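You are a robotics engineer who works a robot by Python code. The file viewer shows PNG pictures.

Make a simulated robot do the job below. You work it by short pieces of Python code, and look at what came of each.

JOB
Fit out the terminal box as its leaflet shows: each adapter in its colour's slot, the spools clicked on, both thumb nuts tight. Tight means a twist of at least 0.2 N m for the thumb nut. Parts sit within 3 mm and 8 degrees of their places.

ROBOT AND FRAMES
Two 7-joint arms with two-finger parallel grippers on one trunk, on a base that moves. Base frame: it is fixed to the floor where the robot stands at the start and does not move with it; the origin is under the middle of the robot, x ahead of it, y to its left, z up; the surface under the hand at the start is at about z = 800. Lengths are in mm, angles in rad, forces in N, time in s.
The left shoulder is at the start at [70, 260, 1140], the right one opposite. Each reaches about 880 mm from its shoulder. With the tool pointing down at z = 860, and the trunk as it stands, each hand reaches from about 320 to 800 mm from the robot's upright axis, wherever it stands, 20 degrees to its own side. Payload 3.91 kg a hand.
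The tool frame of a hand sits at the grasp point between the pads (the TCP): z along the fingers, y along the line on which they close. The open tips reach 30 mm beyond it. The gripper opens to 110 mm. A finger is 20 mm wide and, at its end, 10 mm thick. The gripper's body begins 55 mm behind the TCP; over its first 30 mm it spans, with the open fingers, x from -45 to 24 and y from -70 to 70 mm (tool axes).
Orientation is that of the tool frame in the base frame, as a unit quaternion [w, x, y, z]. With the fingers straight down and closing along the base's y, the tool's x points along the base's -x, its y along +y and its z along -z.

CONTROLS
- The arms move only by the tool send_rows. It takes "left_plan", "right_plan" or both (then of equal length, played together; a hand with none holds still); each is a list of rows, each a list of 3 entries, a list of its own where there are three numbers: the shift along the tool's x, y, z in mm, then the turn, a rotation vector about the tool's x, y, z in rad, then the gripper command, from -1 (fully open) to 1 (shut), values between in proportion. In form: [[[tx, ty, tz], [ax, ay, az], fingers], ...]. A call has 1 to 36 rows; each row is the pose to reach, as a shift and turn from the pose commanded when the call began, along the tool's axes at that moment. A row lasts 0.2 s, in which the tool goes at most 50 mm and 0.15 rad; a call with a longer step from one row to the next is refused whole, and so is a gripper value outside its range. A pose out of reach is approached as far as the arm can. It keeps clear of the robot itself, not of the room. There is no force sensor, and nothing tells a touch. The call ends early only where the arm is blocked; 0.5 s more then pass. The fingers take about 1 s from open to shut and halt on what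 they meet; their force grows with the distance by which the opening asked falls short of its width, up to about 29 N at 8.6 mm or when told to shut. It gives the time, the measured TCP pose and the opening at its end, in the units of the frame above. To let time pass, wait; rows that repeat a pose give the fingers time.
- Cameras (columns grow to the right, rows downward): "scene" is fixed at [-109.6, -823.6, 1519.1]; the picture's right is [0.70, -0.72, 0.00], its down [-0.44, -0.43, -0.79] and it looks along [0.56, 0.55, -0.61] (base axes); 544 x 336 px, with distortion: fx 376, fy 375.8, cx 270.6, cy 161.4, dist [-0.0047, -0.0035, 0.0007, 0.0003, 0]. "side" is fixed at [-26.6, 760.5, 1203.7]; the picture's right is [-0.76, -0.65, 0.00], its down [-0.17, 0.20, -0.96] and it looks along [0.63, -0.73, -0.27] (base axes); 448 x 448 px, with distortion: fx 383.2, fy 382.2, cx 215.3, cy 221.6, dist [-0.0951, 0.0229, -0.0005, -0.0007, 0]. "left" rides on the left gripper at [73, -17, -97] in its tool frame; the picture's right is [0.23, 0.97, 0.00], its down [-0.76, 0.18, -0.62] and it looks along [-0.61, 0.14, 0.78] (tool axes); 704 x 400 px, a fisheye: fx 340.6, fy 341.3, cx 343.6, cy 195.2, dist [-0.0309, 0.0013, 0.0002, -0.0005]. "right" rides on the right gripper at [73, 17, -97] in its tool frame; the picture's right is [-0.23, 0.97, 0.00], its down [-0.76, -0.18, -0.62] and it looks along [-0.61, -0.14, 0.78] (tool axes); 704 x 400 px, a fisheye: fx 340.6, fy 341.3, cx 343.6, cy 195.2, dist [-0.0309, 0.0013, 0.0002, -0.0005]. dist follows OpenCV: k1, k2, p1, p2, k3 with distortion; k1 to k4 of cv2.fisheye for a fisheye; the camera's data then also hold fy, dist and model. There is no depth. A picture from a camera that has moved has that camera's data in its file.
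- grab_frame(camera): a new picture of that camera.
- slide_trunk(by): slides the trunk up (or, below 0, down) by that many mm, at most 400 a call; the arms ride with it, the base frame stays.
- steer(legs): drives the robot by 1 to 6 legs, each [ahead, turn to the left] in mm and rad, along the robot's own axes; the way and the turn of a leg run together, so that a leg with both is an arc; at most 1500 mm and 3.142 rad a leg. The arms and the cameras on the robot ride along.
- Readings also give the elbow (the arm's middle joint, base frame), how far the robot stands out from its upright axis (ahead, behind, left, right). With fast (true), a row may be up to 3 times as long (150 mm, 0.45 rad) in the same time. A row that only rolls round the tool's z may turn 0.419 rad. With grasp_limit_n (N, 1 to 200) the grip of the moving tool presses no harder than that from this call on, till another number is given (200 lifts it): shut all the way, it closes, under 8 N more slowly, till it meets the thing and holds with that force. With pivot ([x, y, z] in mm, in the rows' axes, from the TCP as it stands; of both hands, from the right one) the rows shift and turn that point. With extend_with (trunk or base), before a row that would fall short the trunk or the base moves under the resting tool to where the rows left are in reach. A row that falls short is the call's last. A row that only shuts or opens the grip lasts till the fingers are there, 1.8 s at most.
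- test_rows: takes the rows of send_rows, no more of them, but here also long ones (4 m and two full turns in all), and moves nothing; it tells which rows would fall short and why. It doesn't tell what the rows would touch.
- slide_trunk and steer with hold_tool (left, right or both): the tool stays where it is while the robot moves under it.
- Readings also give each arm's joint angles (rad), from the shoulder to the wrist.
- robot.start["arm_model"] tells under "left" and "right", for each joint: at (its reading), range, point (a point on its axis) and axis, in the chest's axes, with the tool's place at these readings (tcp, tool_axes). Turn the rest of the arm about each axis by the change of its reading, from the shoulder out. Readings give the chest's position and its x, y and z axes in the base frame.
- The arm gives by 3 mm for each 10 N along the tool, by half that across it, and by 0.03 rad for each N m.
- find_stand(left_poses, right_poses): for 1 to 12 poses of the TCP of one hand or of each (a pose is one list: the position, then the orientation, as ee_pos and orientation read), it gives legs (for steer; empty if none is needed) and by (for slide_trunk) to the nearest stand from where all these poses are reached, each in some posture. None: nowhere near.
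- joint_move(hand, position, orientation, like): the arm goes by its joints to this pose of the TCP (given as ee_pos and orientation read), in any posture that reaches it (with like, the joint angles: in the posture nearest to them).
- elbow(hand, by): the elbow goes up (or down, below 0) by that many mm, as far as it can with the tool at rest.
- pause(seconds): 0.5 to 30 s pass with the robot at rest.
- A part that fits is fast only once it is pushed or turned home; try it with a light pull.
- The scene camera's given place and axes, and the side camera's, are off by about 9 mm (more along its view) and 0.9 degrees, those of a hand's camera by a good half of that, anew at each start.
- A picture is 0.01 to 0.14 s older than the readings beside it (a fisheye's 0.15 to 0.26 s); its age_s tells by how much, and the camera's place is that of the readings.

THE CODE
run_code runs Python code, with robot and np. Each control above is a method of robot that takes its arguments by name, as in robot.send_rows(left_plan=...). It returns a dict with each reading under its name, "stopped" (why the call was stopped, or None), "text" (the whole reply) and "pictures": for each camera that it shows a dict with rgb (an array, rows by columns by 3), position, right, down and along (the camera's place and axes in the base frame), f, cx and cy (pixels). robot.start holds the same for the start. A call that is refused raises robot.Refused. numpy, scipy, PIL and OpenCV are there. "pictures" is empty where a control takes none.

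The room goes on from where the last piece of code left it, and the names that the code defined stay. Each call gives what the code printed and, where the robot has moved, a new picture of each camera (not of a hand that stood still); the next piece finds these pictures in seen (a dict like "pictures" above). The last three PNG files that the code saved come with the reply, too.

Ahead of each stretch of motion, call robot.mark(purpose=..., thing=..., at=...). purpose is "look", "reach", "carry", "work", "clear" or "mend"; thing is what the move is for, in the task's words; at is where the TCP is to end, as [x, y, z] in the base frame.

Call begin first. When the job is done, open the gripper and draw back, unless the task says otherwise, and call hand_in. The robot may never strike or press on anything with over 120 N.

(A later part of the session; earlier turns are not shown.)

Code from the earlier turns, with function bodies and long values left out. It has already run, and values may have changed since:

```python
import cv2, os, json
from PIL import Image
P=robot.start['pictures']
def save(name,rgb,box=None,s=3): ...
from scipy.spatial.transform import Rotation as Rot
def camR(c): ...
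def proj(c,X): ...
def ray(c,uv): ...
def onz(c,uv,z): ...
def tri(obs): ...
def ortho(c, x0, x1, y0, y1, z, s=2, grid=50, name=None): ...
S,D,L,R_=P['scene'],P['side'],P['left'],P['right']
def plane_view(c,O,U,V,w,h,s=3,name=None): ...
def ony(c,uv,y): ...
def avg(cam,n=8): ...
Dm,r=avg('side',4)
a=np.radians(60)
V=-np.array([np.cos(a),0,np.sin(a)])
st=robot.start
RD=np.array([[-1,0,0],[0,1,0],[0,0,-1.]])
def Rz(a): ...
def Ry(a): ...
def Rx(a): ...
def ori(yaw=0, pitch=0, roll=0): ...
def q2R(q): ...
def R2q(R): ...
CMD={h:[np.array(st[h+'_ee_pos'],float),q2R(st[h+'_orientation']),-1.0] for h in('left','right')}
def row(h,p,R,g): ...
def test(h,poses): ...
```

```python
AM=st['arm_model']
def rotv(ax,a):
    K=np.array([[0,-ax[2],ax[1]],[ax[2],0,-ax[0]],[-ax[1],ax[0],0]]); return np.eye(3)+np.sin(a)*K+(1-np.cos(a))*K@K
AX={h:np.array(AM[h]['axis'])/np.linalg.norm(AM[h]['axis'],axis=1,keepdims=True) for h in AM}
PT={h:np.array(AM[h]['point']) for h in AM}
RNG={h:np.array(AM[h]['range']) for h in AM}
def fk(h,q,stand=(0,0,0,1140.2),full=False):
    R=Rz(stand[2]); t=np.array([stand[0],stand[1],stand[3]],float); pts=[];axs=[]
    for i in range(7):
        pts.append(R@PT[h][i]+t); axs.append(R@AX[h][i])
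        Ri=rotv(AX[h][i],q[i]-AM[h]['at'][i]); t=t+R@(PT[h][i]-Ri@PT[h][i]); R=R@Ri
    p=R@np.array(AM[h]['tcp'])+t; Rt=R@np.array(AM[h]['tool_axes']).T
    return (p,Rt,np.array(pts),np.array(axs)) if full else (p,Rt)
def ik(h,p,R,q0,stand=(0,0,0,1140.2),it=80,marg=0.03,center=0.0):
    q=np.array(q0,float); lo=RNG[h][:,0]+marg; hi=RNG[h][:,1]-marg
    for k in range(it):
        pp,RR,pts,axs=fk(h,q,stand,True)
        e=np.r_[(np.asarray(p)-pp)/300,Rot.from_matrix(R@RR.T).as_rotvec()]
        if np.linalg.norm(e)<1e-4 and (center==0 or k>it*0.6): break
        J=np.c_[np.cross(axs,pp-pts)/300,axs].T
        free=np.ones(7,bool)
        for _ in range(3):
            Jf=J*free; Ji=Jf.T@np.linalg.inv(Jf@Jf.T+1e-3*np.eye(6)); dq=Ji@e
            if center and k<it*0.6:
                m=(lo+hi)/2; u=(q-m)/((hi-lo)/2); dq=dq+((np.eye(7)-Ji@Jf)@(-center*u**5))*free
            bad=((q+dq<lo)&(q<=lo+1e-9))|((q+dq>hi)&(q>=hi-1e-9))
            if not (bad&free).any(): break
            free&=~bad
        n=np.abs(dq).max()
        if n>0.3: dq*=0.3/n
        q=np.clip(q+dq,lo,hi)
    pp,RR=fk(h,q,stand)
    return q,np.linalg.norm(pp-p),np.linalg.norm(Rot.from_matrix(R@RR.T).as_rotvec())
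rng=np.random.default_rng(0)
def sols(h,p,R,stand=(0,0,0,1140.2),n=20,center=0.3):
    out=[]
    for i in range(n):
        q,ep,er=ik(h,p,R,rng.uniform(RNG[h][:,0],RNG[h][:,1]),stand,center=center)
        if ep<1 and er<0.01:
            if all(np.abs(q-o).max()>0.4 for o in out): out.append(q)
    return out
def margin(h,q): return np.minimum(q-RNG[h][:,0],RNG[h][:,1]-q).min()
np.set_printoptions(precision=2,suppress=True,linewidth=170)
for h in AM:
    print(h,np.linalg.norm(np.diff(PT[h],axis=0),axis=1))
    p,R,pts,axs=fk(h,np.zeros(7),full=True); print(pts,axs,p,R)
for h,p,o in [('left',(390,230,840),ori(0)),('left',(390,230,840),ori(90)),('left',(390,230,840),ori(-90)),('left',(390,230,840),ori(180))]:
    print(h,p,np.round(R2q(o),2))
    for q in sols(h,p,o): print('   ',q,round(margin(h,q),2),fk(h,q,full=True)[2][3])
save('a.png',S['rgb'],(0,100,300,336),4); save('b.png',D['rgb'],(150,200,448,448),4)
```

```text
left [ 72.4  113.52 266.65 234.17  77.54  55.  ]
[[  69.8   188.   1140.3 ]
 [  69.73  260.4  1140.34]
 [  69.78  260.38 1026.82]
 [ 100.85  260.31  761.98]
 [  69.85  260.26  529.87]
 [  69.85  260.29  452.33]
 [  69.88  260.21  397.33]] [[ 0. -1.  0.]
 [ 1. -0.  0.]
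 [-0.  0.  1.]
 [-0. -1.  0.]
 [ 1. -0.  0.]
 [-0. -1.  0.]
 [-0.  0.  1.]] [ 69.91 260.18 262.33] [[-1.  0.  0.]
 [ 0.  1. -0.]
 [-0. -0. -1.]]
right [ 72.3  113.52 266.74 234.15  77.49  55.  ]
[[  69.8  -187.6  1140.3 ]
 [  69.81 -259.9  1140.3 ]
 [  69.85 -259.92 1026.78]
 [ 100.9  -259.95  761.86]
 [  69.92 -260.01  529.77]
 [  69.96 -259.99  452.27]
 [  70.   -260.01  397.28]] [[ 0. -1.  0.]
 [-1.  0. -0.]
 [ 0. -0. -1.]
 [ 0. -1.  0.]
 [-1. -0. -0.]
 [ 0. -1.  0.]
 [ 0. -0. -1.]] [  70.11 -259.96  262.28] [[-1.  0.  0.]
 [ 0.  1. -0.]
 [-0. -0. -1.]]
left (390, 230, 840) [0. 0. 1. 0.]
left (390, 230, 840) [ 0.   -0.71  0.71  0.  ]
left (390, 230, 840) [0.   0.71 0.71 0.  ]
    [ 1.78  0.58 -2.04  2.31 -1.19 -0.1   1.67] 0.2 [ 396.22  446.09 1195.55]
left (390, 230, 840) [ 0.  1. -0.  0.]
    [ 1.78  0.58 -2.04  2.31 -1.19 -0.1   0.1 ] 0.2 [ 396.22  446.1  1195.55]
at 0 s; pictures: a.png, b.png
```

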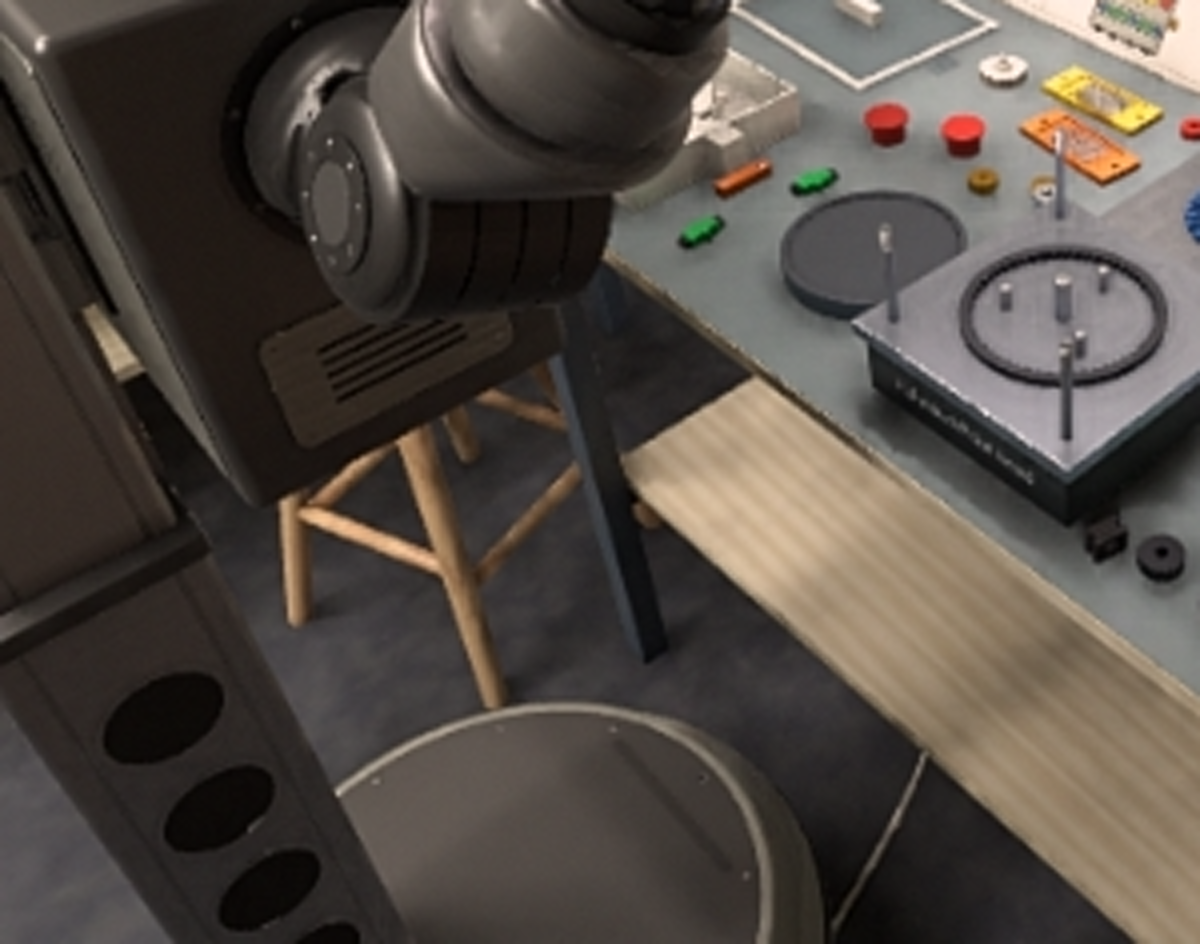

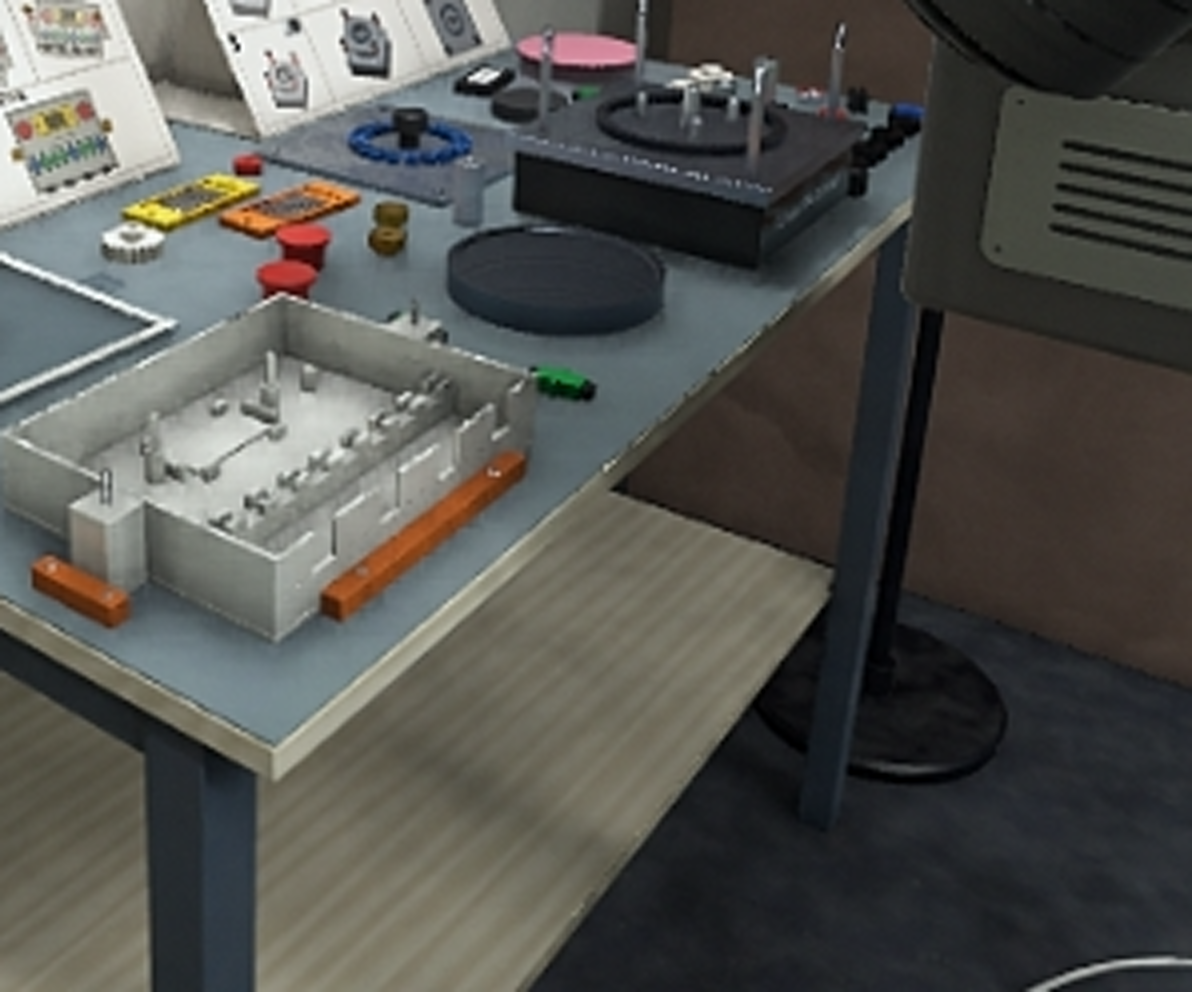

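```python
def onx(c,uv,x):
    r=ray(c,uv)[0]; p=c['position']; return p+r*(x-p[0])/r[0]
# table leg foot (front left) in scene
print('leg foot',onz(S,(645/4,100+663/4),0),onz(S,(665/4,100+652/4),0))
print('right leg foot',onz(D,(150+828/4,200+830/4),0))
for x in (310,330,350):
    print(x,'shelf',onx(S,(622/4,100+458/4),x),onx(S,(1100/4,100+895/4),x),onx(D,(150+835/4,200+570/4),x),onx(D,(150+520/4,200+970/4),x))
pts=np.array([(340,795),(420,745),(500,715),(580,708),(660,735),(720,790),(755,850),(768,920)])/4+[0,100]
for z in (200,250,300,350,400):
    X=onz(S,pts,z); A=np.c_[2*X[:,:2],np.ones(len(X))]; s=np.linalg.lstsq(A,(X[:,:2]**2).sum(1),rcond=None)[0]
    print(z,s[:2],np.sqrt(s[2]+s[0]**2+s[1]**2))
for y in (-100,-130,-160): print('chest',ony(S,(255/4,100+505/4),y),ony(S,(560/4,100+350/4),y),ony(D,(150+908/4,200+300/4),-y))
print('table corner',onz(D,(150+275/4,200+750/4),800), 'grommet',onz(D,(20+125/4,140+560/4),803), onz(D,(20+0/4,140+535/4),800))
print('tent',onz(D,(20+100/4,140+495/4),802),onz(D,(20+246/4,140+568/4),802))
print('blue',onz(L,(421/2,438/2),808),'red',onz(L,(416/2,396/2),812),onz(S,(150+871/5,10+545/5),808))
print('tent2',onz(S,(150+765/5,10+568/5),802),onz(S,(150+900/5,10+470/5),802),onz(S,(150+855/5,10+635/5),802))
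ortho(L,550,950,-350,450,805,1.7,50,'a.png');
save('b.png',L['rgb'],(160,140,280,260),8)
```

```text
leg foot [325.93 343.01   0.  ] [351.98 339.44   0.  ]
right leg foot [ 366.99 -644.29    0.  ]
310 shelf [310.   209.22 462.59] [ 310.   -431.71  471.46] [ 310.   -349.    501.66] [310.   132.74 472.44]
330 shelf [330.   258.44 412.23] [ 330.   -413.03  421.53] [ 330.   -414.92  459.94] [330.    95.44 428.99]
350 shelf [350.   307.67 361.87] [ 350.   -394.35  371.59] [ 350.   -480.84  418.23] [350.    58.14 385.54]
200 [ 1.19 29.13] 243.668070799957
250 [-3.01 -3.2 ] 234.4319222593163
300 [ -7.21 -35.52] 225.195773718645
350 [-11.41 -67.84] 215.95962517797386
400 [ -15.61 -100.16] 206.72347663730275
chest [ -23.81 -100.    895.78] [ 163.88 -100.    890.26] [157.23 100.   931.84]
chest [ -27.37 -130.    921.63] [ 152.55 -130.    916.33] [148.88 130.   944.19]
chest [ -30.92 -160.    947.47] [ 141.21 -160.    942.4 ] [140.53 160.   956.54]
table corner [288.88 382.7  800.  ] grommet [866.31 359.45 803.  ] [975.56 394.37 800.  ]
tent [989.58 315.99 802.  ] [799.13 312.42 802.  ]
blue [ 914.24 -133.13  808.  ] red [ 862.3  -134.81  812.  ] [ 856.29 -150.07  808.  ]
tent2 [ 786.8  -109.66  802.  ] [967.77 -92.18 802.  ] [ 764.64 -208.42  802.  ]
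at 0 s; pictures: a.png, b.png
```

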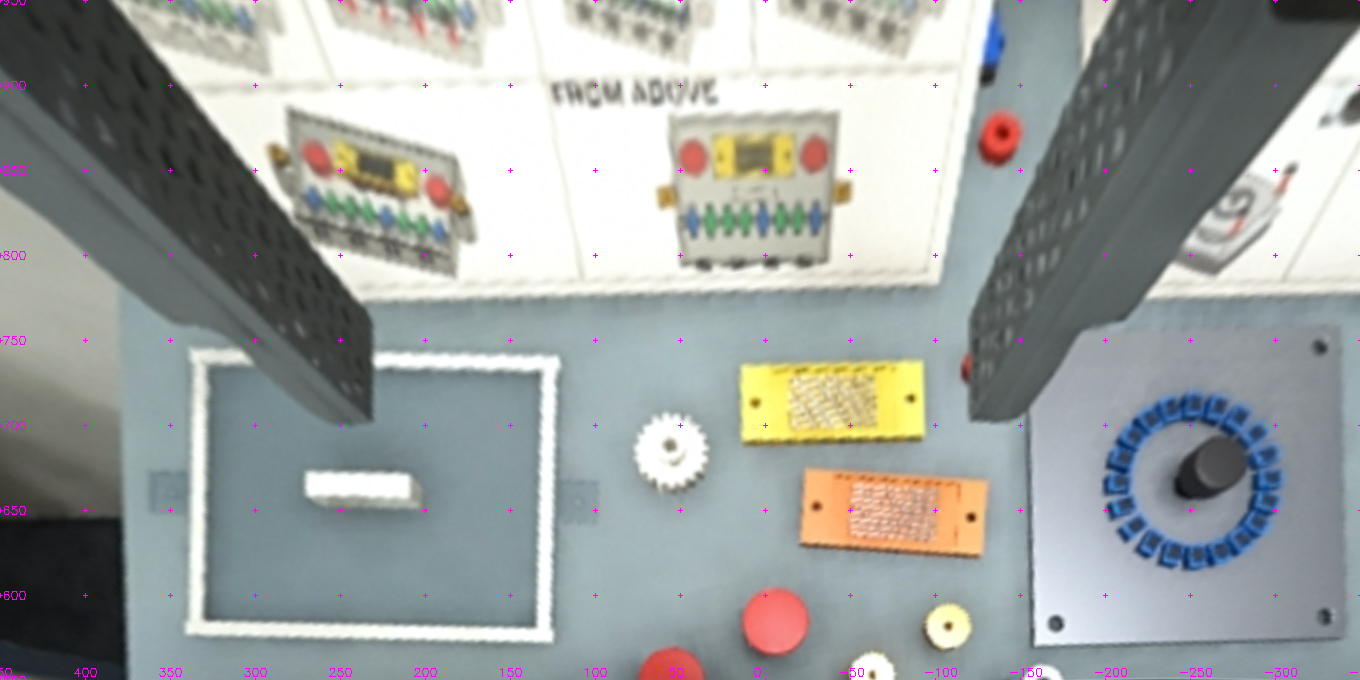

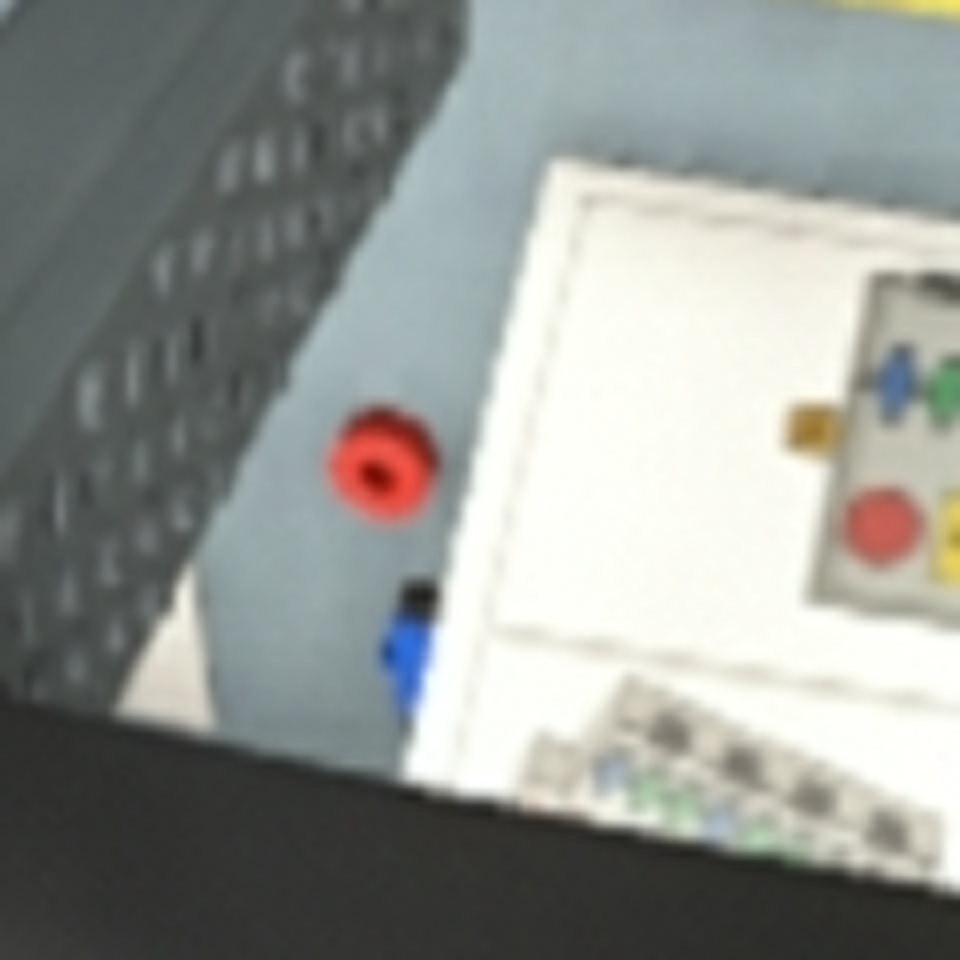

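```python
import time
def brot(ax,a):
    K=np.array([[0,-ax[2],ax[1]],[ax[2],0,-ax[0]],[-ax[1],ax[0],0]]); return np.eye(3)+np.sin(a)[:,None,None]*K+(1-np.cos(a))[:,None,None]*(K@K)
def bfk(h,Q):
    n=len(Q); R=np.tile(np.eye(3),(n,1,1)); t=np.zeros((n,3)); pts=np.zeros((n,7,3)); axs=np.zeros((n,7,3))
    for i in range(7):
        pts[:,i]=R@PT[h][i]+t; axs[:,i]=R@AX[h][i]
        Ri=brot(AX[h][i],Q[:,i]-AM[h]['at'][i]); t=t+(R@(PT[h][i]-Ri@PT[h][i])[:,:,None])[:,:,0]; R=R@Ri
    return R@np.array(AM[h]['tcp'])+t,R@np.array(AM[h]['tool_axes']).T,pts,axs
def bik(h,p,R,Q,it=50,marg=0.03,center=0.15):
    # p,R in chest frame, batched
    Q=Q.copy(); lo=RNG[h][:,0]+marg; hi=RNG[h][:,1]-marg; m=(lo+hi)/2; hw=(hi-lo)/2
    for k in range(it):
        pp,RR,pts,axs=bfk(h,Q)
        e=np.c_[(p-pp)/300,Rot.from_matrix(R@RR.transpose(0,2,1)).as_rotvec()]
        J=np.concatenate([np.cross(axs,pp[:,None]-pts)/300,axs],2).transpose(0,2,1)
        free=np.ones(Q.shape)
        for _ in range(2):
            Jf=J*free[:,None]; Ji=Jf.transpose(0,2,1)@np.linalg.inv(Jf@Jf.transpose(0,2,1)+1e-3*np.eye(6)); dq=(Ji@e[:,:,None])[:,:,0]
            if center and k<it*0.75:
                g=-center*((Q-m)/hw)**5*free; dq+=g-(Ji@(Jf@g[:,:,None]))[:,:,0]
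            free=free*~(((dq<0)&(Q<=lo+1e-9))|((dq>0)&(Q>=hi-1e-9)))
        n=np.abs(dq).max(1,keepdims=True); dq*=np.minimum(1,0.4/np.maximum(n,1e-9))
        Q=np.clip(Q+dq,lo,hi)
    pp,RR,pts,axs=bfk(h,Q)
    ok=(np.linalg.norm(pp-p,axis=1)<1.5)&(np.linalg.norm(Rot.from_matrix(R@RR.transpose(0,2,1)).as_rotvec(),axis=1)<0.01)
    return Q,ok,pts
def tochest(p,R,stand):
    Z=Rz(stand[2]); return Z.T@(np.asarray(p,float)-[stand[0],stand[1],stand[3]]),Z.T@R
def reach(h,poses,stand,ns=8):
    pr=[tochest(p,R,stand) for p,R in poses]
    p=np.repeat([a for a,b in pr],ns,0); R=np.repeat([b for a,b in pr],ns,0)
    Q,ok,pts=bik(h,p,R,rng.uniform(RNG[h][:,0],RNG[h][:,1],(len(p),7)))
    mg=np.where(ok,np.minimum(Q-RNG[h][:,0],RNG[h][:,1]-Q).min(1),-1).reshape(-1,ns)
    b=mg.argmax(1); idx=np.arange(len(poses))*ns+b
    return mg.max(1),Q[idx],pts[idx]
t0=time.time()
xs=np.arange(850,-50,-75); ys=np.arange(375,-950,-75)
for dz in (1040,1140,1260):
    poses=[((x,y,840),ori(180+0)) for x in xs for y in ys]
    mg,Q,pts=reach('right',poses,(0,0,0,dz),6)
    print(dz,'   ',' '.join('%4d'%y for y in ys))
    for i,x in enumerate(xs): print('%4d    '%x,' '.join(('%4.1f'%v if v>=0 else '   .') for v in mg.reshape(len(xs),-1)[i]))
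    if dz==1140:
        for j in (0,1,2,4,5,6):
            print('q',j+1)
            for i,x in enumerate(xs): print('%4d    '%x,' '.join(('%4.1f'%v if o>=0 else '   .') for v,o in zip(Q[:,j].reshape(len(xs),-1)[i],mg.reshape(len(xs),-1)[i])))
print(time.time()-t0)
```

```text
1.7 -1.1  1.7  1.7  1.2    .    .    .
 475        .    .    .    .  1.7  1.8  1.8  1.8  1.8  1.8  1.8  1.8 -0.9  1.8  1.7  1.1    .    .
 400        .    .    .    .  1.8    .  1.8  1.8  1.8  1.8 -1.0  1.8  1.9  1.9  1.9  1.8  0.9    .
 325        .    .    .    .    .  1.8    .  1.8    .    . -0.9  1.9  1.9  1.9  1.8  2.0  1.8    .
 250        .    .    .    .    .    .    .    .    .    .    .    . -0.6  1.9  0.1  0.1 -0.6  0.5
 175        .    .    .    .    .    .    .    .    .    .    .    .  0.0  0.8  0.4  0.2  0.1 -0.7
 100        .    .    .    .    .    .    .    .    .    .    .    .  0.1  0.9  0.6  0.7  2.3 -0.1
  25        .    .    .    .    .    .    .    .    .    .    .    . -0.0  2.2  2.3  2.3 -0.5  0.6
q 2
 850        .    .    .    .    .    .    .    .    .    .    .    .    .    .    .    .    .    .
 775        .    .    .    .    .    .    .    .    .    .    .    .    .    .    .    .    .    .
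 700        .    .    .    .    . -0.4 -0.2 -0.1 -0.1 -0.0  0.3  0.3  0.4    .    .    .    .    .
 625        .    .    .    .    .    .    .    .    .    . -0.1  0.0  0.6    .    .    .    .    .
 550        .    .    .    . -0.3 -0.1    .    .    .  0.6  0.8  2.5  0.1  0.3  0.8    .    .    .
 475        .    .    .    . -0.2 -0.0  0.2  0.3  0.5  0.7  0.9 -0.1  2.3  0.3  1.1  0.7    .    .
 400        .    .    .    . -0.2    .  0.1  0.3  0.6  0.8  2.4 -0.1  0.1  0.3  0.5  0.7  0.9    .
 325        .    .    .    .    . -0.1    .  0.2    .    .  2.4  0.0  0.2  0.3  0.5  0.8  1.0    .
 250        .    .    .    .    .    .    .    .    .    .    .    .  2.4  0.5  1.9  1.9  2.0  1.1
 175        .    .    .    .    .    .    .    .    .    .    .    .  2.1  2.0  2.0  2.0  1.9  1.8
 100        .    .    .    .    .    .    .    .    .    .    .    .  2.2  2.2  2.1  2.1  1.1  1.8
  25        .    .    .    .    .    .    .    .    .    .    .    .  2.2  1.0  1.0  1.1  1.9  1.8
q 3
 850        .    .    .    .    .    .    .    .    .    .    .    .    .    .    .    .    .    .
 775        .    .    .    .    .    .    .    .    .    .    .    .    .    .    .    .    .    .
 700        .    .    .    .    . -0.1 -0.0  0.2  2.4  2.4  0.1  0.1  0.1    .    .    .    .    .
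 625        .    .    .    .    .    .    .    .    .    .  2.1  2.1 -2.1    .    .    .    .    .
 550        .    .    .    . -2.0 -2.0    .    .    . -2.0 -2.0  0.4  2.0  2.1  0.2    .    .    .
 475        .    .    .    . -2.0 -2.0 -2.0 -2.0 -2.0 -2.0 -2.0  2.1  0.2  2.1 -2.1  0.2    .    .
 400        .    .    .    . -1.9    . -2.0 -2.0 -2.0 -2.0  0.4  2.0  2.1  2.0  2.1  2.2  0.4    .
 325        .    .    .    .    . -2.0    . -2.1    .    .  0.2  2.1  2.0  2.0  2.0  2.2  2.2    .
 250        .    .    .    .    .    .    .    .    .    .    .    . -0.7  1.9 -0.9 -0.8 -0.8  1.1
 175        .    .    .    .    .    .    .    .    .    .    .    . -1.0 -1.4 -1.2 -1.2 -1.1 -0.6
 100        .    .    .    .    .    .    .    .    .    .    .    . -1.4 -1.6 -1.5 -1.6  1.7 -1.3
  25        .    .    .    .    .    .    .    .    .    .    .    . -1.8  1.6  1.6  1.5 -1.7 -1.9
q 5
 850        .    .    .    .    .    .    .    .    .    .    .    .    .    .    .    .    .    .
 775        .    .    .    .    .    .    .    .    .    .    .    .    .    .    .    .    .    .
 700        .    .    .    .    . -0.1 -0.8 -0.8  1.2  1.2 -1.1  0.2  0.0    .    .    .    .    .
 625        .    .    .    .    .    .    .    .    .    .  1.2  1.2 -1.3    .    .    .    .    .
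 550        .    .    .    . -1.2 -1.2    .    .    . -1.2 -1.2 -0.7  1.2  1.1 -1.2    .    .    .
 475        .    .    .    . -1.2 -1.1 -1.1 -1.2 -1.2 -1.2 -1.3  1.0 -0.7  1.1 -1.3  1.2    .    .
 400        .    .    .    . -1.1    . -1.1 -1.2 -1.2 -1.2 -0.8  1.1  1.0  1.0  0.9  1.0  0.7    .
 325        .    .    .    .    . -1.1    . -1.1    .    . -0.7  0.9  1.0  1.0  1.0  0.7  1.1    .
 250        .    .    .    .    .    .    .    .    .    .    .    . -0.1  1.0 -0.8 -0.9 -0.1 -0.5
 175        .    .    .    .    .    .    .    .    .    .    .    . -0.5 -1.0 -0.7 -0.6 -0.7 -0.4
 100        .    .    .    .    .    .    .    .    .    .    .    . -0.2 -0.8 -0.6 -0.8  0.8 -0.2
  25        .    .    .    .    .    .    .    .    .    .    .    .  0.2  1.0  0.9  0.9  0.7 -0.6
q 6
 850        .    .    .    .    .    .    .    .    .    .    .    .    .    .    .    .    .    .
 775        .    .    .    .    .    .    .    .    .    .    .    .    .    .    .    .    .    .
 700        .    .    .    .    . -1.5 -1.7 -1.9  0.7  0.7 -1.6 -1.8 -1.5    .    .    .    .    .
 625        .    .    .    .    .    .    .    .    .    .  0.3  0.4  0.5    .    .    .    .    .
 550        .    .    .    .  0.4  0.3    .    .    .  0.1  0.1  0.4  0.3  0.4 -1.5    .    .    .
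 475        .    .    .    .  0.2  0.1  0.1  0.0  0.0  0.0  0.0  0.1  0.3  0.3  0.2 -1.6    .    .
 400        .    .    .    .  0.1    . -0.0 -0.1 -0.1 -0.1 -0.0  0.0  0.1  0.2  0.3  0.5 -1.7    .
 325        .    .    .    .    . -0.0    . -0.2    .    . -0.2 -0.1 -0.0  0.1  0.2  0.5  0.6    .
 250        .    .    .    .    .    .    .    .    .    .    .    . -0.1  0.0  0.2  0.4  0.7 -1.7
 175        .    .    .    .    .    .    .    .    .    .    .    . -0.2 -0.0  0.2  0.4  0.6  0.9
 100        .    .    .    .    .    .    .    .    .    .    .    . -0.3 -0.1  0.1  0.3  0.5  0.9
  25        .    .    .    .    .    .    .    .    .    .    .    . -0.3 -0.1  0.1  0.3  0.5  0.9
q 7
 850        .    .    .    .    .    .    .    .    .    .    .    .    .    .    .    .    .    .
 775        .    .    .    .    .    .    .    .    .    .    .    .    .    .    .    .    .    .
 700        .    .    .    .    . -2.7 -2.2 -2.3  1.1  0.9 -2.3  2.6  2.7    .    .    .    .    .
 625        .    .    .    .    .    .    .    .    .    .  0.5  0.5 -1.5    .    .    .    .    .
 550        .    .    .    . -0.2 -0.2    .    .    . -0.6 -0.8 -0.7  0.2  0.2 -2.7    .    .    .
 475        .    .    .    .  0.1  0.1  0.1 -0.0 -0.2 -0.4 -0.6 -0.1 -0.9 -0.1 -1.7  1.2    .    .
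 400        .    .    .    .  0.4    .  0.3  0.2  0.1 -0.2 -0.4 -0.4 -0.4 -0.4 -0.4 -0.3  1.5    .
 325        .    .    .    .    .  0.7    .  0.6    .    . -0.3 -0.7 -0.7 -0.7 -0.6 -0.7 -0.3    .
 250        .    .    .    .    .    .    .    .    .    .    .    . -1.0 -0.9 -1.4 -1.7 -1.3  2.3
 175        .    .    .    .    .    .    .    .    .    .    .    . -1.1 -1.4 -1.5 -1.6 -1.8 -1.8
 100        .    .    .    .    .    .    .    .    .    .    .    . -1.4 -1.5 -1.6 -1.8 -1.0 -1.6
  25        .    .    .    .    .    .    .    .    .    .    .    . -1.8 -1.6 -1.5 -1.3 -1.2 -2.1
1260      375  300  225  150   75    0  -75 -150 -225 -300 -375 -450 -525 -600 -675 -750 -825 -900
 850        .    .    .    .    .    .    .    .    .    .    .    .    .    .    .    .    .    .
 775        .    .    .    .    .    .    .    .    .    .    .    .    .    .    .    .    .    .
 700        .    .    .    .    .    .    .    .  0.3  0.3  0.3    .    .    .    .    .    .    .
 625        .    .    .    .    .  0.1  0.2  0.3    .  0.2  0.3  0.3  0.3  0.2    .    .    .    .
 550        .    .    .    .    .  0.3  0.3  0.3  0.3    .  0.3  0.3  0.3  0.3  0.5    .    .    .
 475        .    .    .    .  0.2  0.3  0.3  0.3  0.3  0.3  0.3  0.3  0.3  0.4  0.4  0.5    .    .
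 400        .    .    .    .  0.2  0.3  0.3    .  0.3  0.0  0.3  0.3  0.3  0.3  0.3  0.3    .    .
 325        .    .    .    .  0.1    .  0.3  0.3  0.2  0.2  0.2  0.4  0.4  0.4  0.4  0.5  0.4    .
 250        .    .    .    .  0.0  0.1  0.2    .    .    .    .    .  0.4  0.6  0.6  0.3  0.5    .
 175        .    .    .    .    .    .  0.1    .    .    .    .  0.1  0.3  0.5  0.8  0.3  0.4  0.3
 100        .    .    .    .    .    .    .    .    .    .    .  0.1  0.2  0.5  0.7  0.8  0.7  0.4
  25        .    .    .    .    .    .    .    .    .    .    .  0.1  0.3  0.5  0.6  0.8  0.6  0.4
2.5494539737701416
at 0 s; pictures: none, as the robot has not moved
```

```python
RNG0={h:RNG[h].copy() for h in RNG}
def reach2(h,poses,stand,free7=True):
    if free7: RNG[h][6]=[-7,7]
    pr=[tochest(p,R,stand) for p,R in poses]
    seeds=np.array([[1.8,a,-2.0,b,-1.2,0,0] for a,b in((0,1.0),(0.6,1.8),(1.3,1.8),(2.0,1.6))])
    ns=len(seeds)
    p=np.repeat([a for a,b in pr],ns,0); R=np.repeat([b for a,b in pr],ns,0)
    Q,ok,pts=bik(h,p,R,np.tile(seeds,(len(poses),1)),it=60)
    mg=np.where(ok&(Q[:,4]<0),np.minimum(Q-RNG[h][:,0],RNG[h][:,1]-Q).min(1),-1).reshape(-1,ns)
    RNG[h][6]=RNG0[h][6]
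    b=mg.argmax(1); idx=np.arange(len(poses))*ns+b
    return mg.max(1),Q[idx],pts[idx]
need=[(725,-465,833),(372,-638,833),(425,-630,833),(350,-390,833),(385,320,840),(385,320,930),(340,300,870),(340,160,870),(480,230,930),(450,-230,1020),(717,-35,833),(660,235,845),(480,310,850)]
res=[]
t0=time.time()
for bx in (0,75,150):
  for by in (-200,-100,0,100):
    for hd in (20,35,50):
      for zc in (1140,1240):
        if np.hypot(bx-326,by-300)<320: continue
        mg,Q,pts=reach2('right',[(p,ori(180)) for p in need],(bx,by,hd,zc))
        res.append(((mg>0).sum(),mg[mg>0].min() if (mg>0).any() else 0,(bx,by,hd,zc),mg))
res.sort(key=lambda r:(-r[0],-r[1]))
for r in res[:20]: print(r[2],r[3])
print(time.time()-t0)
```

```text
(0, 100, 35, 1240) [0.15 0.3  0.17 0.33 0.31 0.33 0.31 0.14 0.3  0.03 0.3  0.28 0.31]
(0, 0, 35, 1240) [ 0.36  0.32  0.4   0.2   0.23  0.25  0.23  0.31  0.31 -1.    0.29  0.34  0.27]
(0, 100, 20, 1140) [-1.    0.6   0.49  0.25  0.17  0.19  0.17  0.22  0.33  0.14  0.22  0.25  0.25]
(0, 100, 20, 1240) [-1.    0.69  0.79  0.41  0.16  0.17  0.16  0.31  0.32  0.11  0.28  0.17  0.24]
(75, 0, 35, 1240) [ 0.49  0.16  0.27  0.11  0.14  0.15  0.1   0.28  0.33 -1.    0.29  0.28  0.28]
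(0, -100, 50, 1240) [ 0.69  0.06  0.13  0.06  0.27  0.28  0.29  0.31  0.29 -1.    0.3   0.35  0.27]
(75, 100, 20, 1140) [ 0.11  0.49  0.58  0.12  0.08  0.11  0.05  0.09  0.36 -1.    0.24  0.27  0.21]
(75, 100, 35, 1240) [ 0.54  0.25  0.35  0.19  0.3   0.32  0.24  0.04  0.32 -1.    0.29  0.3   0.31]
(0, 0, 50, 1140) [ 0.53  0.04  0.12  0.13  0.32  0.32  0.34  0.05  0.27 -1.    0.11  0.23  0.29]
(75, 100, 20, 1240) [ 0.33  0.36  0.59  0.3   0.08  0.08  0.04  0.23  0.33 -1.    0.3   0.28  0.21]
(0, 0, 50, 1240) [ 0.82  0.03  0.12  0.08  0.31  0.32  0.32  0.21  0.28 -1.    0.31  0.28  0.3 ]
(75, 100, 35, 1140) [ 0.13  0.23  0.33  0.22  0.32  0.36  0.26 -1.    0.29 -1.    0.15  0.27  0.33]
(75, 0, 35, 1140) [ 0.16  0.13  0.21 -1.    0.15  0.17  0.12  0.23  0.35 -1.    0.21  0.27  0.29]
(0, -100, 50, 1140) [ 0.44  0.11  0.14 -1.    0.28  0.29  0.31  0.34  0.28 -1.    0.18  0.21  0.26]
(0, 0, 35, 1140) [ 0.07  0.26  0.37 -1.    0.25  0.26  0.24  0.31  0.31 -1.    0.21  0.22  0.28]
(0, 100, 50, 1140) [ 0.58  0.12  0.06  0.14  0.31  0.29  0.19 -1.    0.2  -1.    0.04  0.2   0.27]
(0, 100, 35, 1140) [-1.    0.39  0.51  0.22  0.33  0.35  0.35 -1.    0.3   0.04  0.17  0.25  0.31]
(75, -100, 50, 1140) [ 0.56 -1.    0.09 -1.    0.26  0.26  0.23  0.36  0.31 -1.    0.17  0.25  0.28]
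(75, -100, 50, 1240) [ 0.74 -1.    0.03 -1.    0.24  0.25  0.21  0.31  0.31 -1.    0.29  0.28  0.28]
(75, 0, 50, 1240) [ 0.46 -1.    0.03 -1.    0.31  0.33  0.31  0.16  0.3  -1.    0.3   0.29  0.31]
4.876188516616821
at 0 s; pictures: none, as the robot has not moved
```

```python
xs=np.arange(800,290,-75); ys=np.arange(400,-700,-75)
for stand in ((0,0,35,1250),(0,0,38,1290)):
  for z in (833,1010):
    poses=[((x,y,z),ori(180)) for x in xs for y in ys]
    mg,Q,pts=reach2('right',poses,stand)
    print(stand,z);print('        '+' '.join('%4d'%y for y in ys))
    for i,x in enumerate(xs): print('%4d    '%x,' '.join(('%4.2f'%v if v>=0 else '   .') for v in mg.reshape(len(xs),-1)[i]))
stand=(0,0,36,1280)
mg,Q,pts=reach2('right',[(p,ori(180)) for p in need],stand)
for p,m,q,pp in zip(need,mg,Q,pts): print(p,round(m,2),q,np.round(Rz(stand[2])@pp[3]+[0,0,stand[3]]))
```

```text
(0, 0, 35, 1250) 833
         400  325  250  175  100   25  -50 -125 -200 -275 -350 -425 -500 -575 -650
 800        .    .    .    .    . 0.03 0.37 0.31 0.31 0.34 0.29    .    .    .    .
 725        .    .    . 0.03 0.28 0.30 0.30 0.31 0.32 0.33 0.35 0.37 0.41    .    .
 650        .    . 0.18 0.29 0.30 0.31 0.30 0.31 0.32 0.36 0.42 0.49 0.55 0.57 0.21
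 575        . 0.03 0.28 0.30 0.31 0.30 0.29 0.30 0.33 0.41 0.53 0.65 0.75 0.82 0.86
 500        . 0.24 0.30 0.31 0.31 0.29 0.28 0.28 0.33 0.38 0.47 0.61 0.70 0.54 0.28
 425        . 0.25 0.30 0.31 0.30 0.28 0.20 0.12 0.11 0.17 0.28 0.44 0.46 0.37 0.36
 350        . 0.18 0.29 0.30 0.29 0.18 0.03    .    .    . 0.14 0.28 0.30 0.28 0.27
(0, 0, 35, 1250) 1010
         400  325  250  175  100   25  -50 -125 -200 -275 -350 -425 -500 -575 -650
 800        .    .    .    .    . 0.19 0.13 0.11 0.08 0.04 0.04    .    .    .    .
 725        .    .    . 0.22 0.19 0.18 0.15 0.11 0.05 0.03 0.03 0.55 0.54 0.35    .
 650        .    . 0.22 0.23 0.23 0.20 0.16 0.09 0.03 0.50 0.55 0.56 0.56 0.57 0.67
 575        . 0.24 0.26 0.27 0.25 0.22 0.16 0.07 0.03 0.38 0.48 0.52 0.51 0.54 0.57
 500        . 0.27 0.30 0.30 0.28 0.24 0.13 0.04 0.05 0.11 0.23 0.39 0.38 0.39 0.46
 425        . 0.27 0.33 0.33 0.25 0.04    .    .    .    .    . 0.19 0.23 0.24 0.30
 350        . 0.20 0.35 0.36 0.10    .    .    .    .    .    . 0.04 0.07 0.09 0.15
(0, 0, 38, 1290) 833
         400  325  250  175  100   25  -50 -125 -200 -275 -350 -425 -500 -575 -650
 800        .    .    .    .    . 0.03 0.39 0.37 0.39 0.41 0.28    .    .    .    .
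 725        .    .    . 0.03 0.33 0.34 0.36 0.37 0.40 0.44 0.48 0.51 0.37    .    .
 650        .    . 0.23 0.32 0.33 0.34 0.36 0.38 0.43 0.50 0.59 0.69 0.79 0.68    .
 575        . 0.04 0.31 0.33 0.33 0.33 0.34 0.38 0.46 0.59 0.73 0.88 0.82 0.83    .
 500        . 0.28 0.31 0.32 0.32 0.31 0.32 0.36 0.40 0.45 0.55 0.69 0.51 0.20 0.21
 425        . 0.28 0.31 0.31 0.30 0.29 0.27 0.21 0.21 0.27 0.37 0.43 0.22 0.28 0.32
 350        . 0.24 0.29 0.30 0.28 0.25 0.12 0.05 0.06 0.13 0.03 0.11 0.19 0.17 0.18
(0, 0, 38, 1290) 1010
         400  325  250  175  100   25  -50 -125 -200 -275 -350 -425 -500 -575 -650
 800        .    .    .    . 0.03 0.16 0.15 0.14 0.11 0.08 0.07    .    .    .    .
 725        .    .    . 0.20 0.21 0.20 0.17 0.13 0.07 0.03 0.03 0.54 0.59    .    .
 650        .    . 0.22 0.24 0.23 0.21 0.16 0.10 0.03    . 0.29 0.41 0.45 0.43 0.64
 575        . 0.24 0.27 0.27 0.25 0.22 0.16 0.07 0.03 0.29 0.46 0.54 0.54 0.57 0.59
 500     0.06 0.27 0.30 0.30 0.27 0.23 0.12 0.04    . 0.12 0.25 0.42 0.39 0.41 0.47
 425     0.10 0.30 0.32 0.32 0.23 0.03    .    .    .    . 0.04 0.23 0.24 0.25 0.30
 350     0.06 0.26 0.34 0.34 0.08    .    .    .    .    .    . 0.09 0.12 0.12 0.15
(725, -465, 833) 0.48 [ 1.02  1.23 -1.75  0.58 -0.99  0.45 -1.44] [ 518. -373. 1194.]
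(372, -638, 833) 0.27 [ 1.71  2.3  -2.26  1.34 -0.98  0.04 -1.86] [ 199. -545. 1229.]
(425, -630, 833) 0.31 [ 1.81  2.21 -2.25  1.25 -1.06  0.02 -1.85] [ 239. -542. 1213.]
(350, -390, 833) 0.07 [ 1.6   2.15 -2.5   2.21 -0.78 -0.5  -1.08] [ 247. -546. 1250.]
(385, 320, 840) 0.25 [ 1.36 -0.15 -1.91  1.15 -1.21 -0.07  0.39] [ 449.  112. 1192.]
(385, 320, 930) 0.26 [ 1.61 -0.14 -1.97  1.37 -1.18  0.11  0.58] [ 462.  114. 1282.]
(340, 300, 870) 0.25 [ 1.45 -0.16 -1.96  1.43 -1.19 -0.06  0.65] [ 454.  116. 1225.]
(340, 160, 870) 0.3 [ 1.48  0.1  -2.04  2.   -1.17 -0.28  0.92] [ 520.   44. 1231.]
(480, 230, 930) 0.31 [ 1.63  0.18 -1.99  1.57 -1.16  0.05  0.45] [ 538.   21. 1288.]
(450, -230, 1020) -1.0 [ 2.46  1.39 -2.54  2.48 -1.44  0.1   0.06] [ 486. -424. 1331.]
(717, -35, 833) 0.34 [ 1.32  0.76 -1.8   1.13 -1.13  0.   -0.56] [ 579. -196. 1200.]
(660, 235, 845) 0.24 [ 1.38 -0.03 -2.32  0.44 -1.01  0.56 -0.24] [ 486.   75. 1189.]
(480, 310, 850) 0.28 [ 1.39 -0.07 -1.92  0.98 -1.19  0.04  0.14] [ 474.   92. 1203.]
at 0 s; pictures: none, as the robot has not moved
```

```python
import pickle
LOG=[]; LAST=dict(st)
def rec(r,tag=''):
    global LAST
    if 'right_ee_pos' in r: LAST={k:v for k,v in r.items() if k!='pictures'}
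    return r
def sync(h,g=None):
    CMD[h]=[np.array(LAST[h+'_ee_pos'],float),q2R(LAST[h+'_orientation']),CMD[h][2] if g is None else g]
def brief(h='right'):
    r=LAST; p=np.array(r[h+'_ee_pos']); R=q2R(r[h+'_orientation'])
    print(h,'t',r['clock'],'stop',r['stopped'],'p',p,'dp',p-CMD[h][0],'drot(deg)',np.degrees(Rot.from_matrix(R@CMD[h][1].T).as_rotvec()),'w',r[h+'_width'],'q',r[h+'_joint angles'],'elb',r[h+'_elbow'],'chest',r['chest position'])
robot.mark(purpose='reach',thing='green adapter (taking a stand that reaches the parts and the box)',at=[631,-56,1282])
r=rec(robot.slide_trunk(by=130)); print(r['text'])
r=rec(robot.steer(legs=[[0,float(np.radians(36))]])); print(r['text'])
print({k:v for k,v in r.items() if k not in('text','pictures')})
```

```text
clock: 2.2
left_ee_pos: [558.6, 25.9, 1256.5]
left_orientation: [0.0, 0.0, 1.0, -0.001]
left_width: 110.0
left_joint angles: [2.253, -0.112, -2.016, 1.11, -1.452, 0.831, 2.686]
left_elbow: [367.6, 190.1, 1494.1]
right_ee_pos: [479.0, -416.5, 1279.7]
right_orientation: [0.0, 0.001, 1.0, 0.0]
right_width: 110.3
right_joint angles: [-0.41, 2.548, 0.466, 1.702, -1.23, 0.827, 2.297]
right_elbow: [227.6, -459.0, 1550.8]
trunk travel left (down, up): [-780.0, 160.0]
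robot x, y, heading: [3.3, 1.7, -0.003]
stands out: [611.0, 284.0, 323.0, 542.0]
chest position: [0.4, -0.1, 1269.1]
chest axes: [[1.0, 0.0, -0.0006], [0.0, 1.0, 0.0003], [0.0006, -0.0003, 1.0]]
clock: 4.7
left_ee_pos: [436.1, 348.1, 1257.4]
left_orientation: [0.001, -0.308, 0.951, 0.0]
left_width: 110.0
left_joint angles: [2.255, -0.112, -2.014, 1.114, -1.456, 0.829, 2.686]
left_elbow: [183.4, 371.9, 1497.9]
right_ee_pos: [630.4, -58.2, 1281.0]
right_orientation: [0.0, -0.308, 0.951, 0.0]
right_width: 110.3
right_joint angles: [-0.41, 2.548, 0.464, 1.703, -1.232, 0.829, 2.297]
right_elbow: [451.9, -241.2, 1555.8]
trunk travel left (down, up): [-780.0, 160.0]
robot x, y, heading: [1.5, 2.5, 0.628]
stands out: [610.0, 284.0, 323.0, 541.0]
chest position: [0.1, 1.2, 1269.3]
chest axes: [[0.81, 0.5864, -0.0004], [-0.5864, 0.81, -0.0004], [0.0001, 0.0006, 1.0]]
{'stopped': None, 'clock': 4.7, 'left_ee_pos': [436.1, 348.1, 1257.4], 'left_orientation': [0.001, -0.308, 0.951, 0.0], 'left_width': 110.0, 'left_joint angles': [2.255, -0.112, -2.014, 1.114, -1.456, 0.829, 2.686], 'left_elbow': [183.4, 371.9, 1497.9], 'right_ee_pos': [630.4, -58.2, 1281.0], 'right_orientation': [0.0, -0.308, 0.951, 0.0], 'right_width': 110.3, 'right_joint angles': [-0.41, 2.548, 0.464, 1.703, -1.232, 0.829, 2.297], 'right_elbow': [451.9, -241.2, 1555.8], 'trunk travel left (down, up)': [-780.0, 160.0], 'robot x, y, heading': [1.5, 2.5, 0.628], 'stands out': [610.0, 284.0, 323.0, 541.0], 'chest position': [0.1, 1.2, 1269.3], 'chest axes': [[0.81, 0.5864, -0.0004], [-0.5864, 0.81, -0.0004], [0.0001, 0.0006, 1.0]]}
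at 5 s; pictures: scene, right, left, side
```

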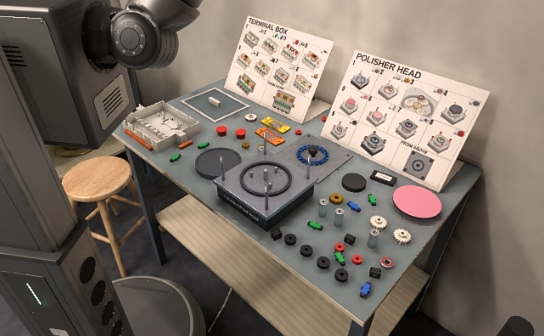

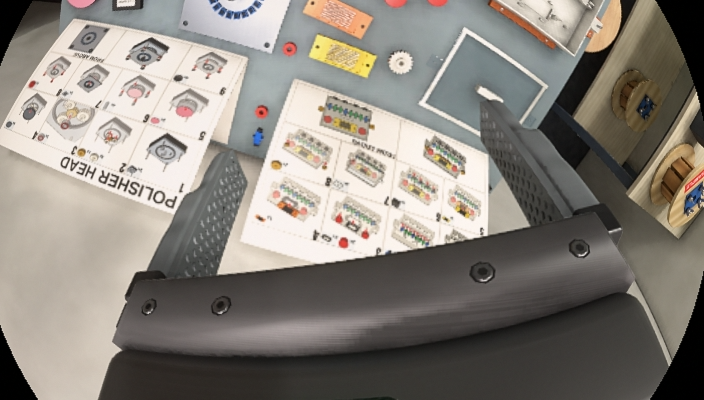

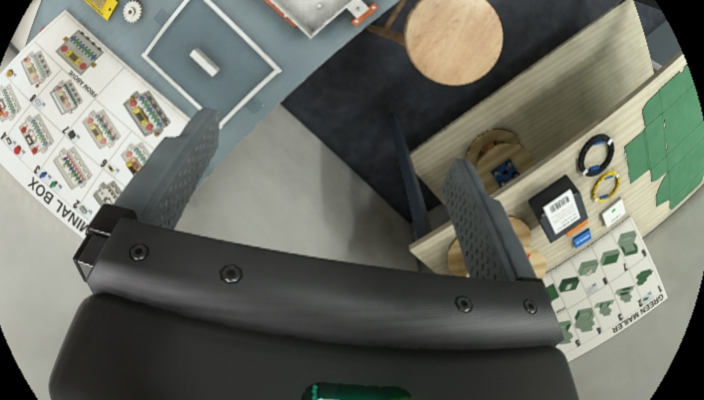

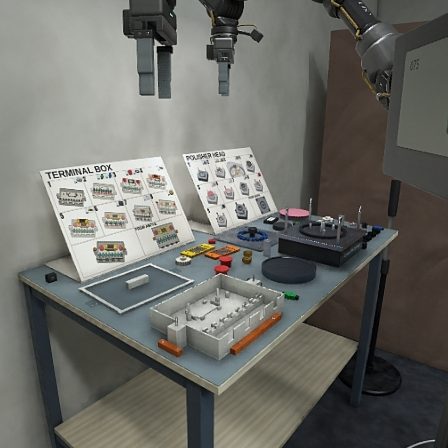

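```python
PIC={}
def keep(name,c,h=None):
    c=dict(c); c['rd']=dict(LAST); c['h']=h; PIC[name]=c; return c
PIC['r0']=dict(R_,rd=st,h='right'); PIC['l0']=dict(L,rd=st,h='left'); PIC['s0']=S; PIC['d0']=D
r1=keep('r1',seen['right'],'right'); l1=keep('l1',seen['left'],'left'); s1=keep('s1',seen['scene']); d1=keep('d1',seen['side'])
for c in (PIC['r0'],r1,PIC['l0'],l1):
    h=c['h']; Rt=q2R(c['rd'][h+'_orientation']); print(h,Rt.T@(c['position']-np.array(c['rd'][h+'_ee_pos'])),np.round(camR(c)@Rt,4).ravel().tolist())
def zoom(c,box,s,name=None,step=10):
    x0,y0,x1,y1=box
    im=cv2.resize(c['rgb'][y0:y1,x0:x1],None,fx=s,fy=s,interpolation=cv2.INTER_CUBIC).copy()
    for x in range((x0//step+1)*step,x1,step):
        X=int((x-x0+.5)*s); cv2.line(im,(X,0),(X,6),(255,0,255),1)
        if x%(2*step)==0: cv2.putText(im,str(x),(X-12,18),0,0.4,(255,0,255),1)
    for y in range((y0//step+1)*step,y1,step):
        Y=int((y-y0+.5)*s); cv2.line(im,(0,Y),(6,Y),(255,0,255),1)
        if y%(2*step)==0: cv2.putText(im,str(y),(8,Y+4),0,0.4,(255,0,255),1)
    if name: Image.fromarray(im).save(name)
    return im
zoom(r1,(150,20,350,260),4,'a.png'); zoom(s1,(110,10,410,230),4,'b.png'); zoom(r1,(230,70,510,280),4,'c.png');
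```

```text
right [ 73.7  17.6 -96.3] [-0.2285, 0.9735, -0.0002, -0.7604, -0.1786, -0.6244, -0.6079, -0.1426, 0.7811]
right [ 71.9   16.97 -98.9 ] [-0.228, 0.9737, 0.0001, -0.7625, -0.1784, -0.6218, -0.6055, -0.1419, 0.7831]
left [ 73.3 -17.3 -97.8] [0.2287, 0.9735, 0.0014, -0.7613, 0.1797, -0.623, -0.6067, 0.1413, 0.7822]
left [ 72.3  -16.48 -97.73] [0.2272, 0.9739, -0.0007, -0.763, 0.1775, -0.6216, -0.6052, 0.1419, 0.7834]
at 5 s; pictures: a.png, b.png, c.png
```

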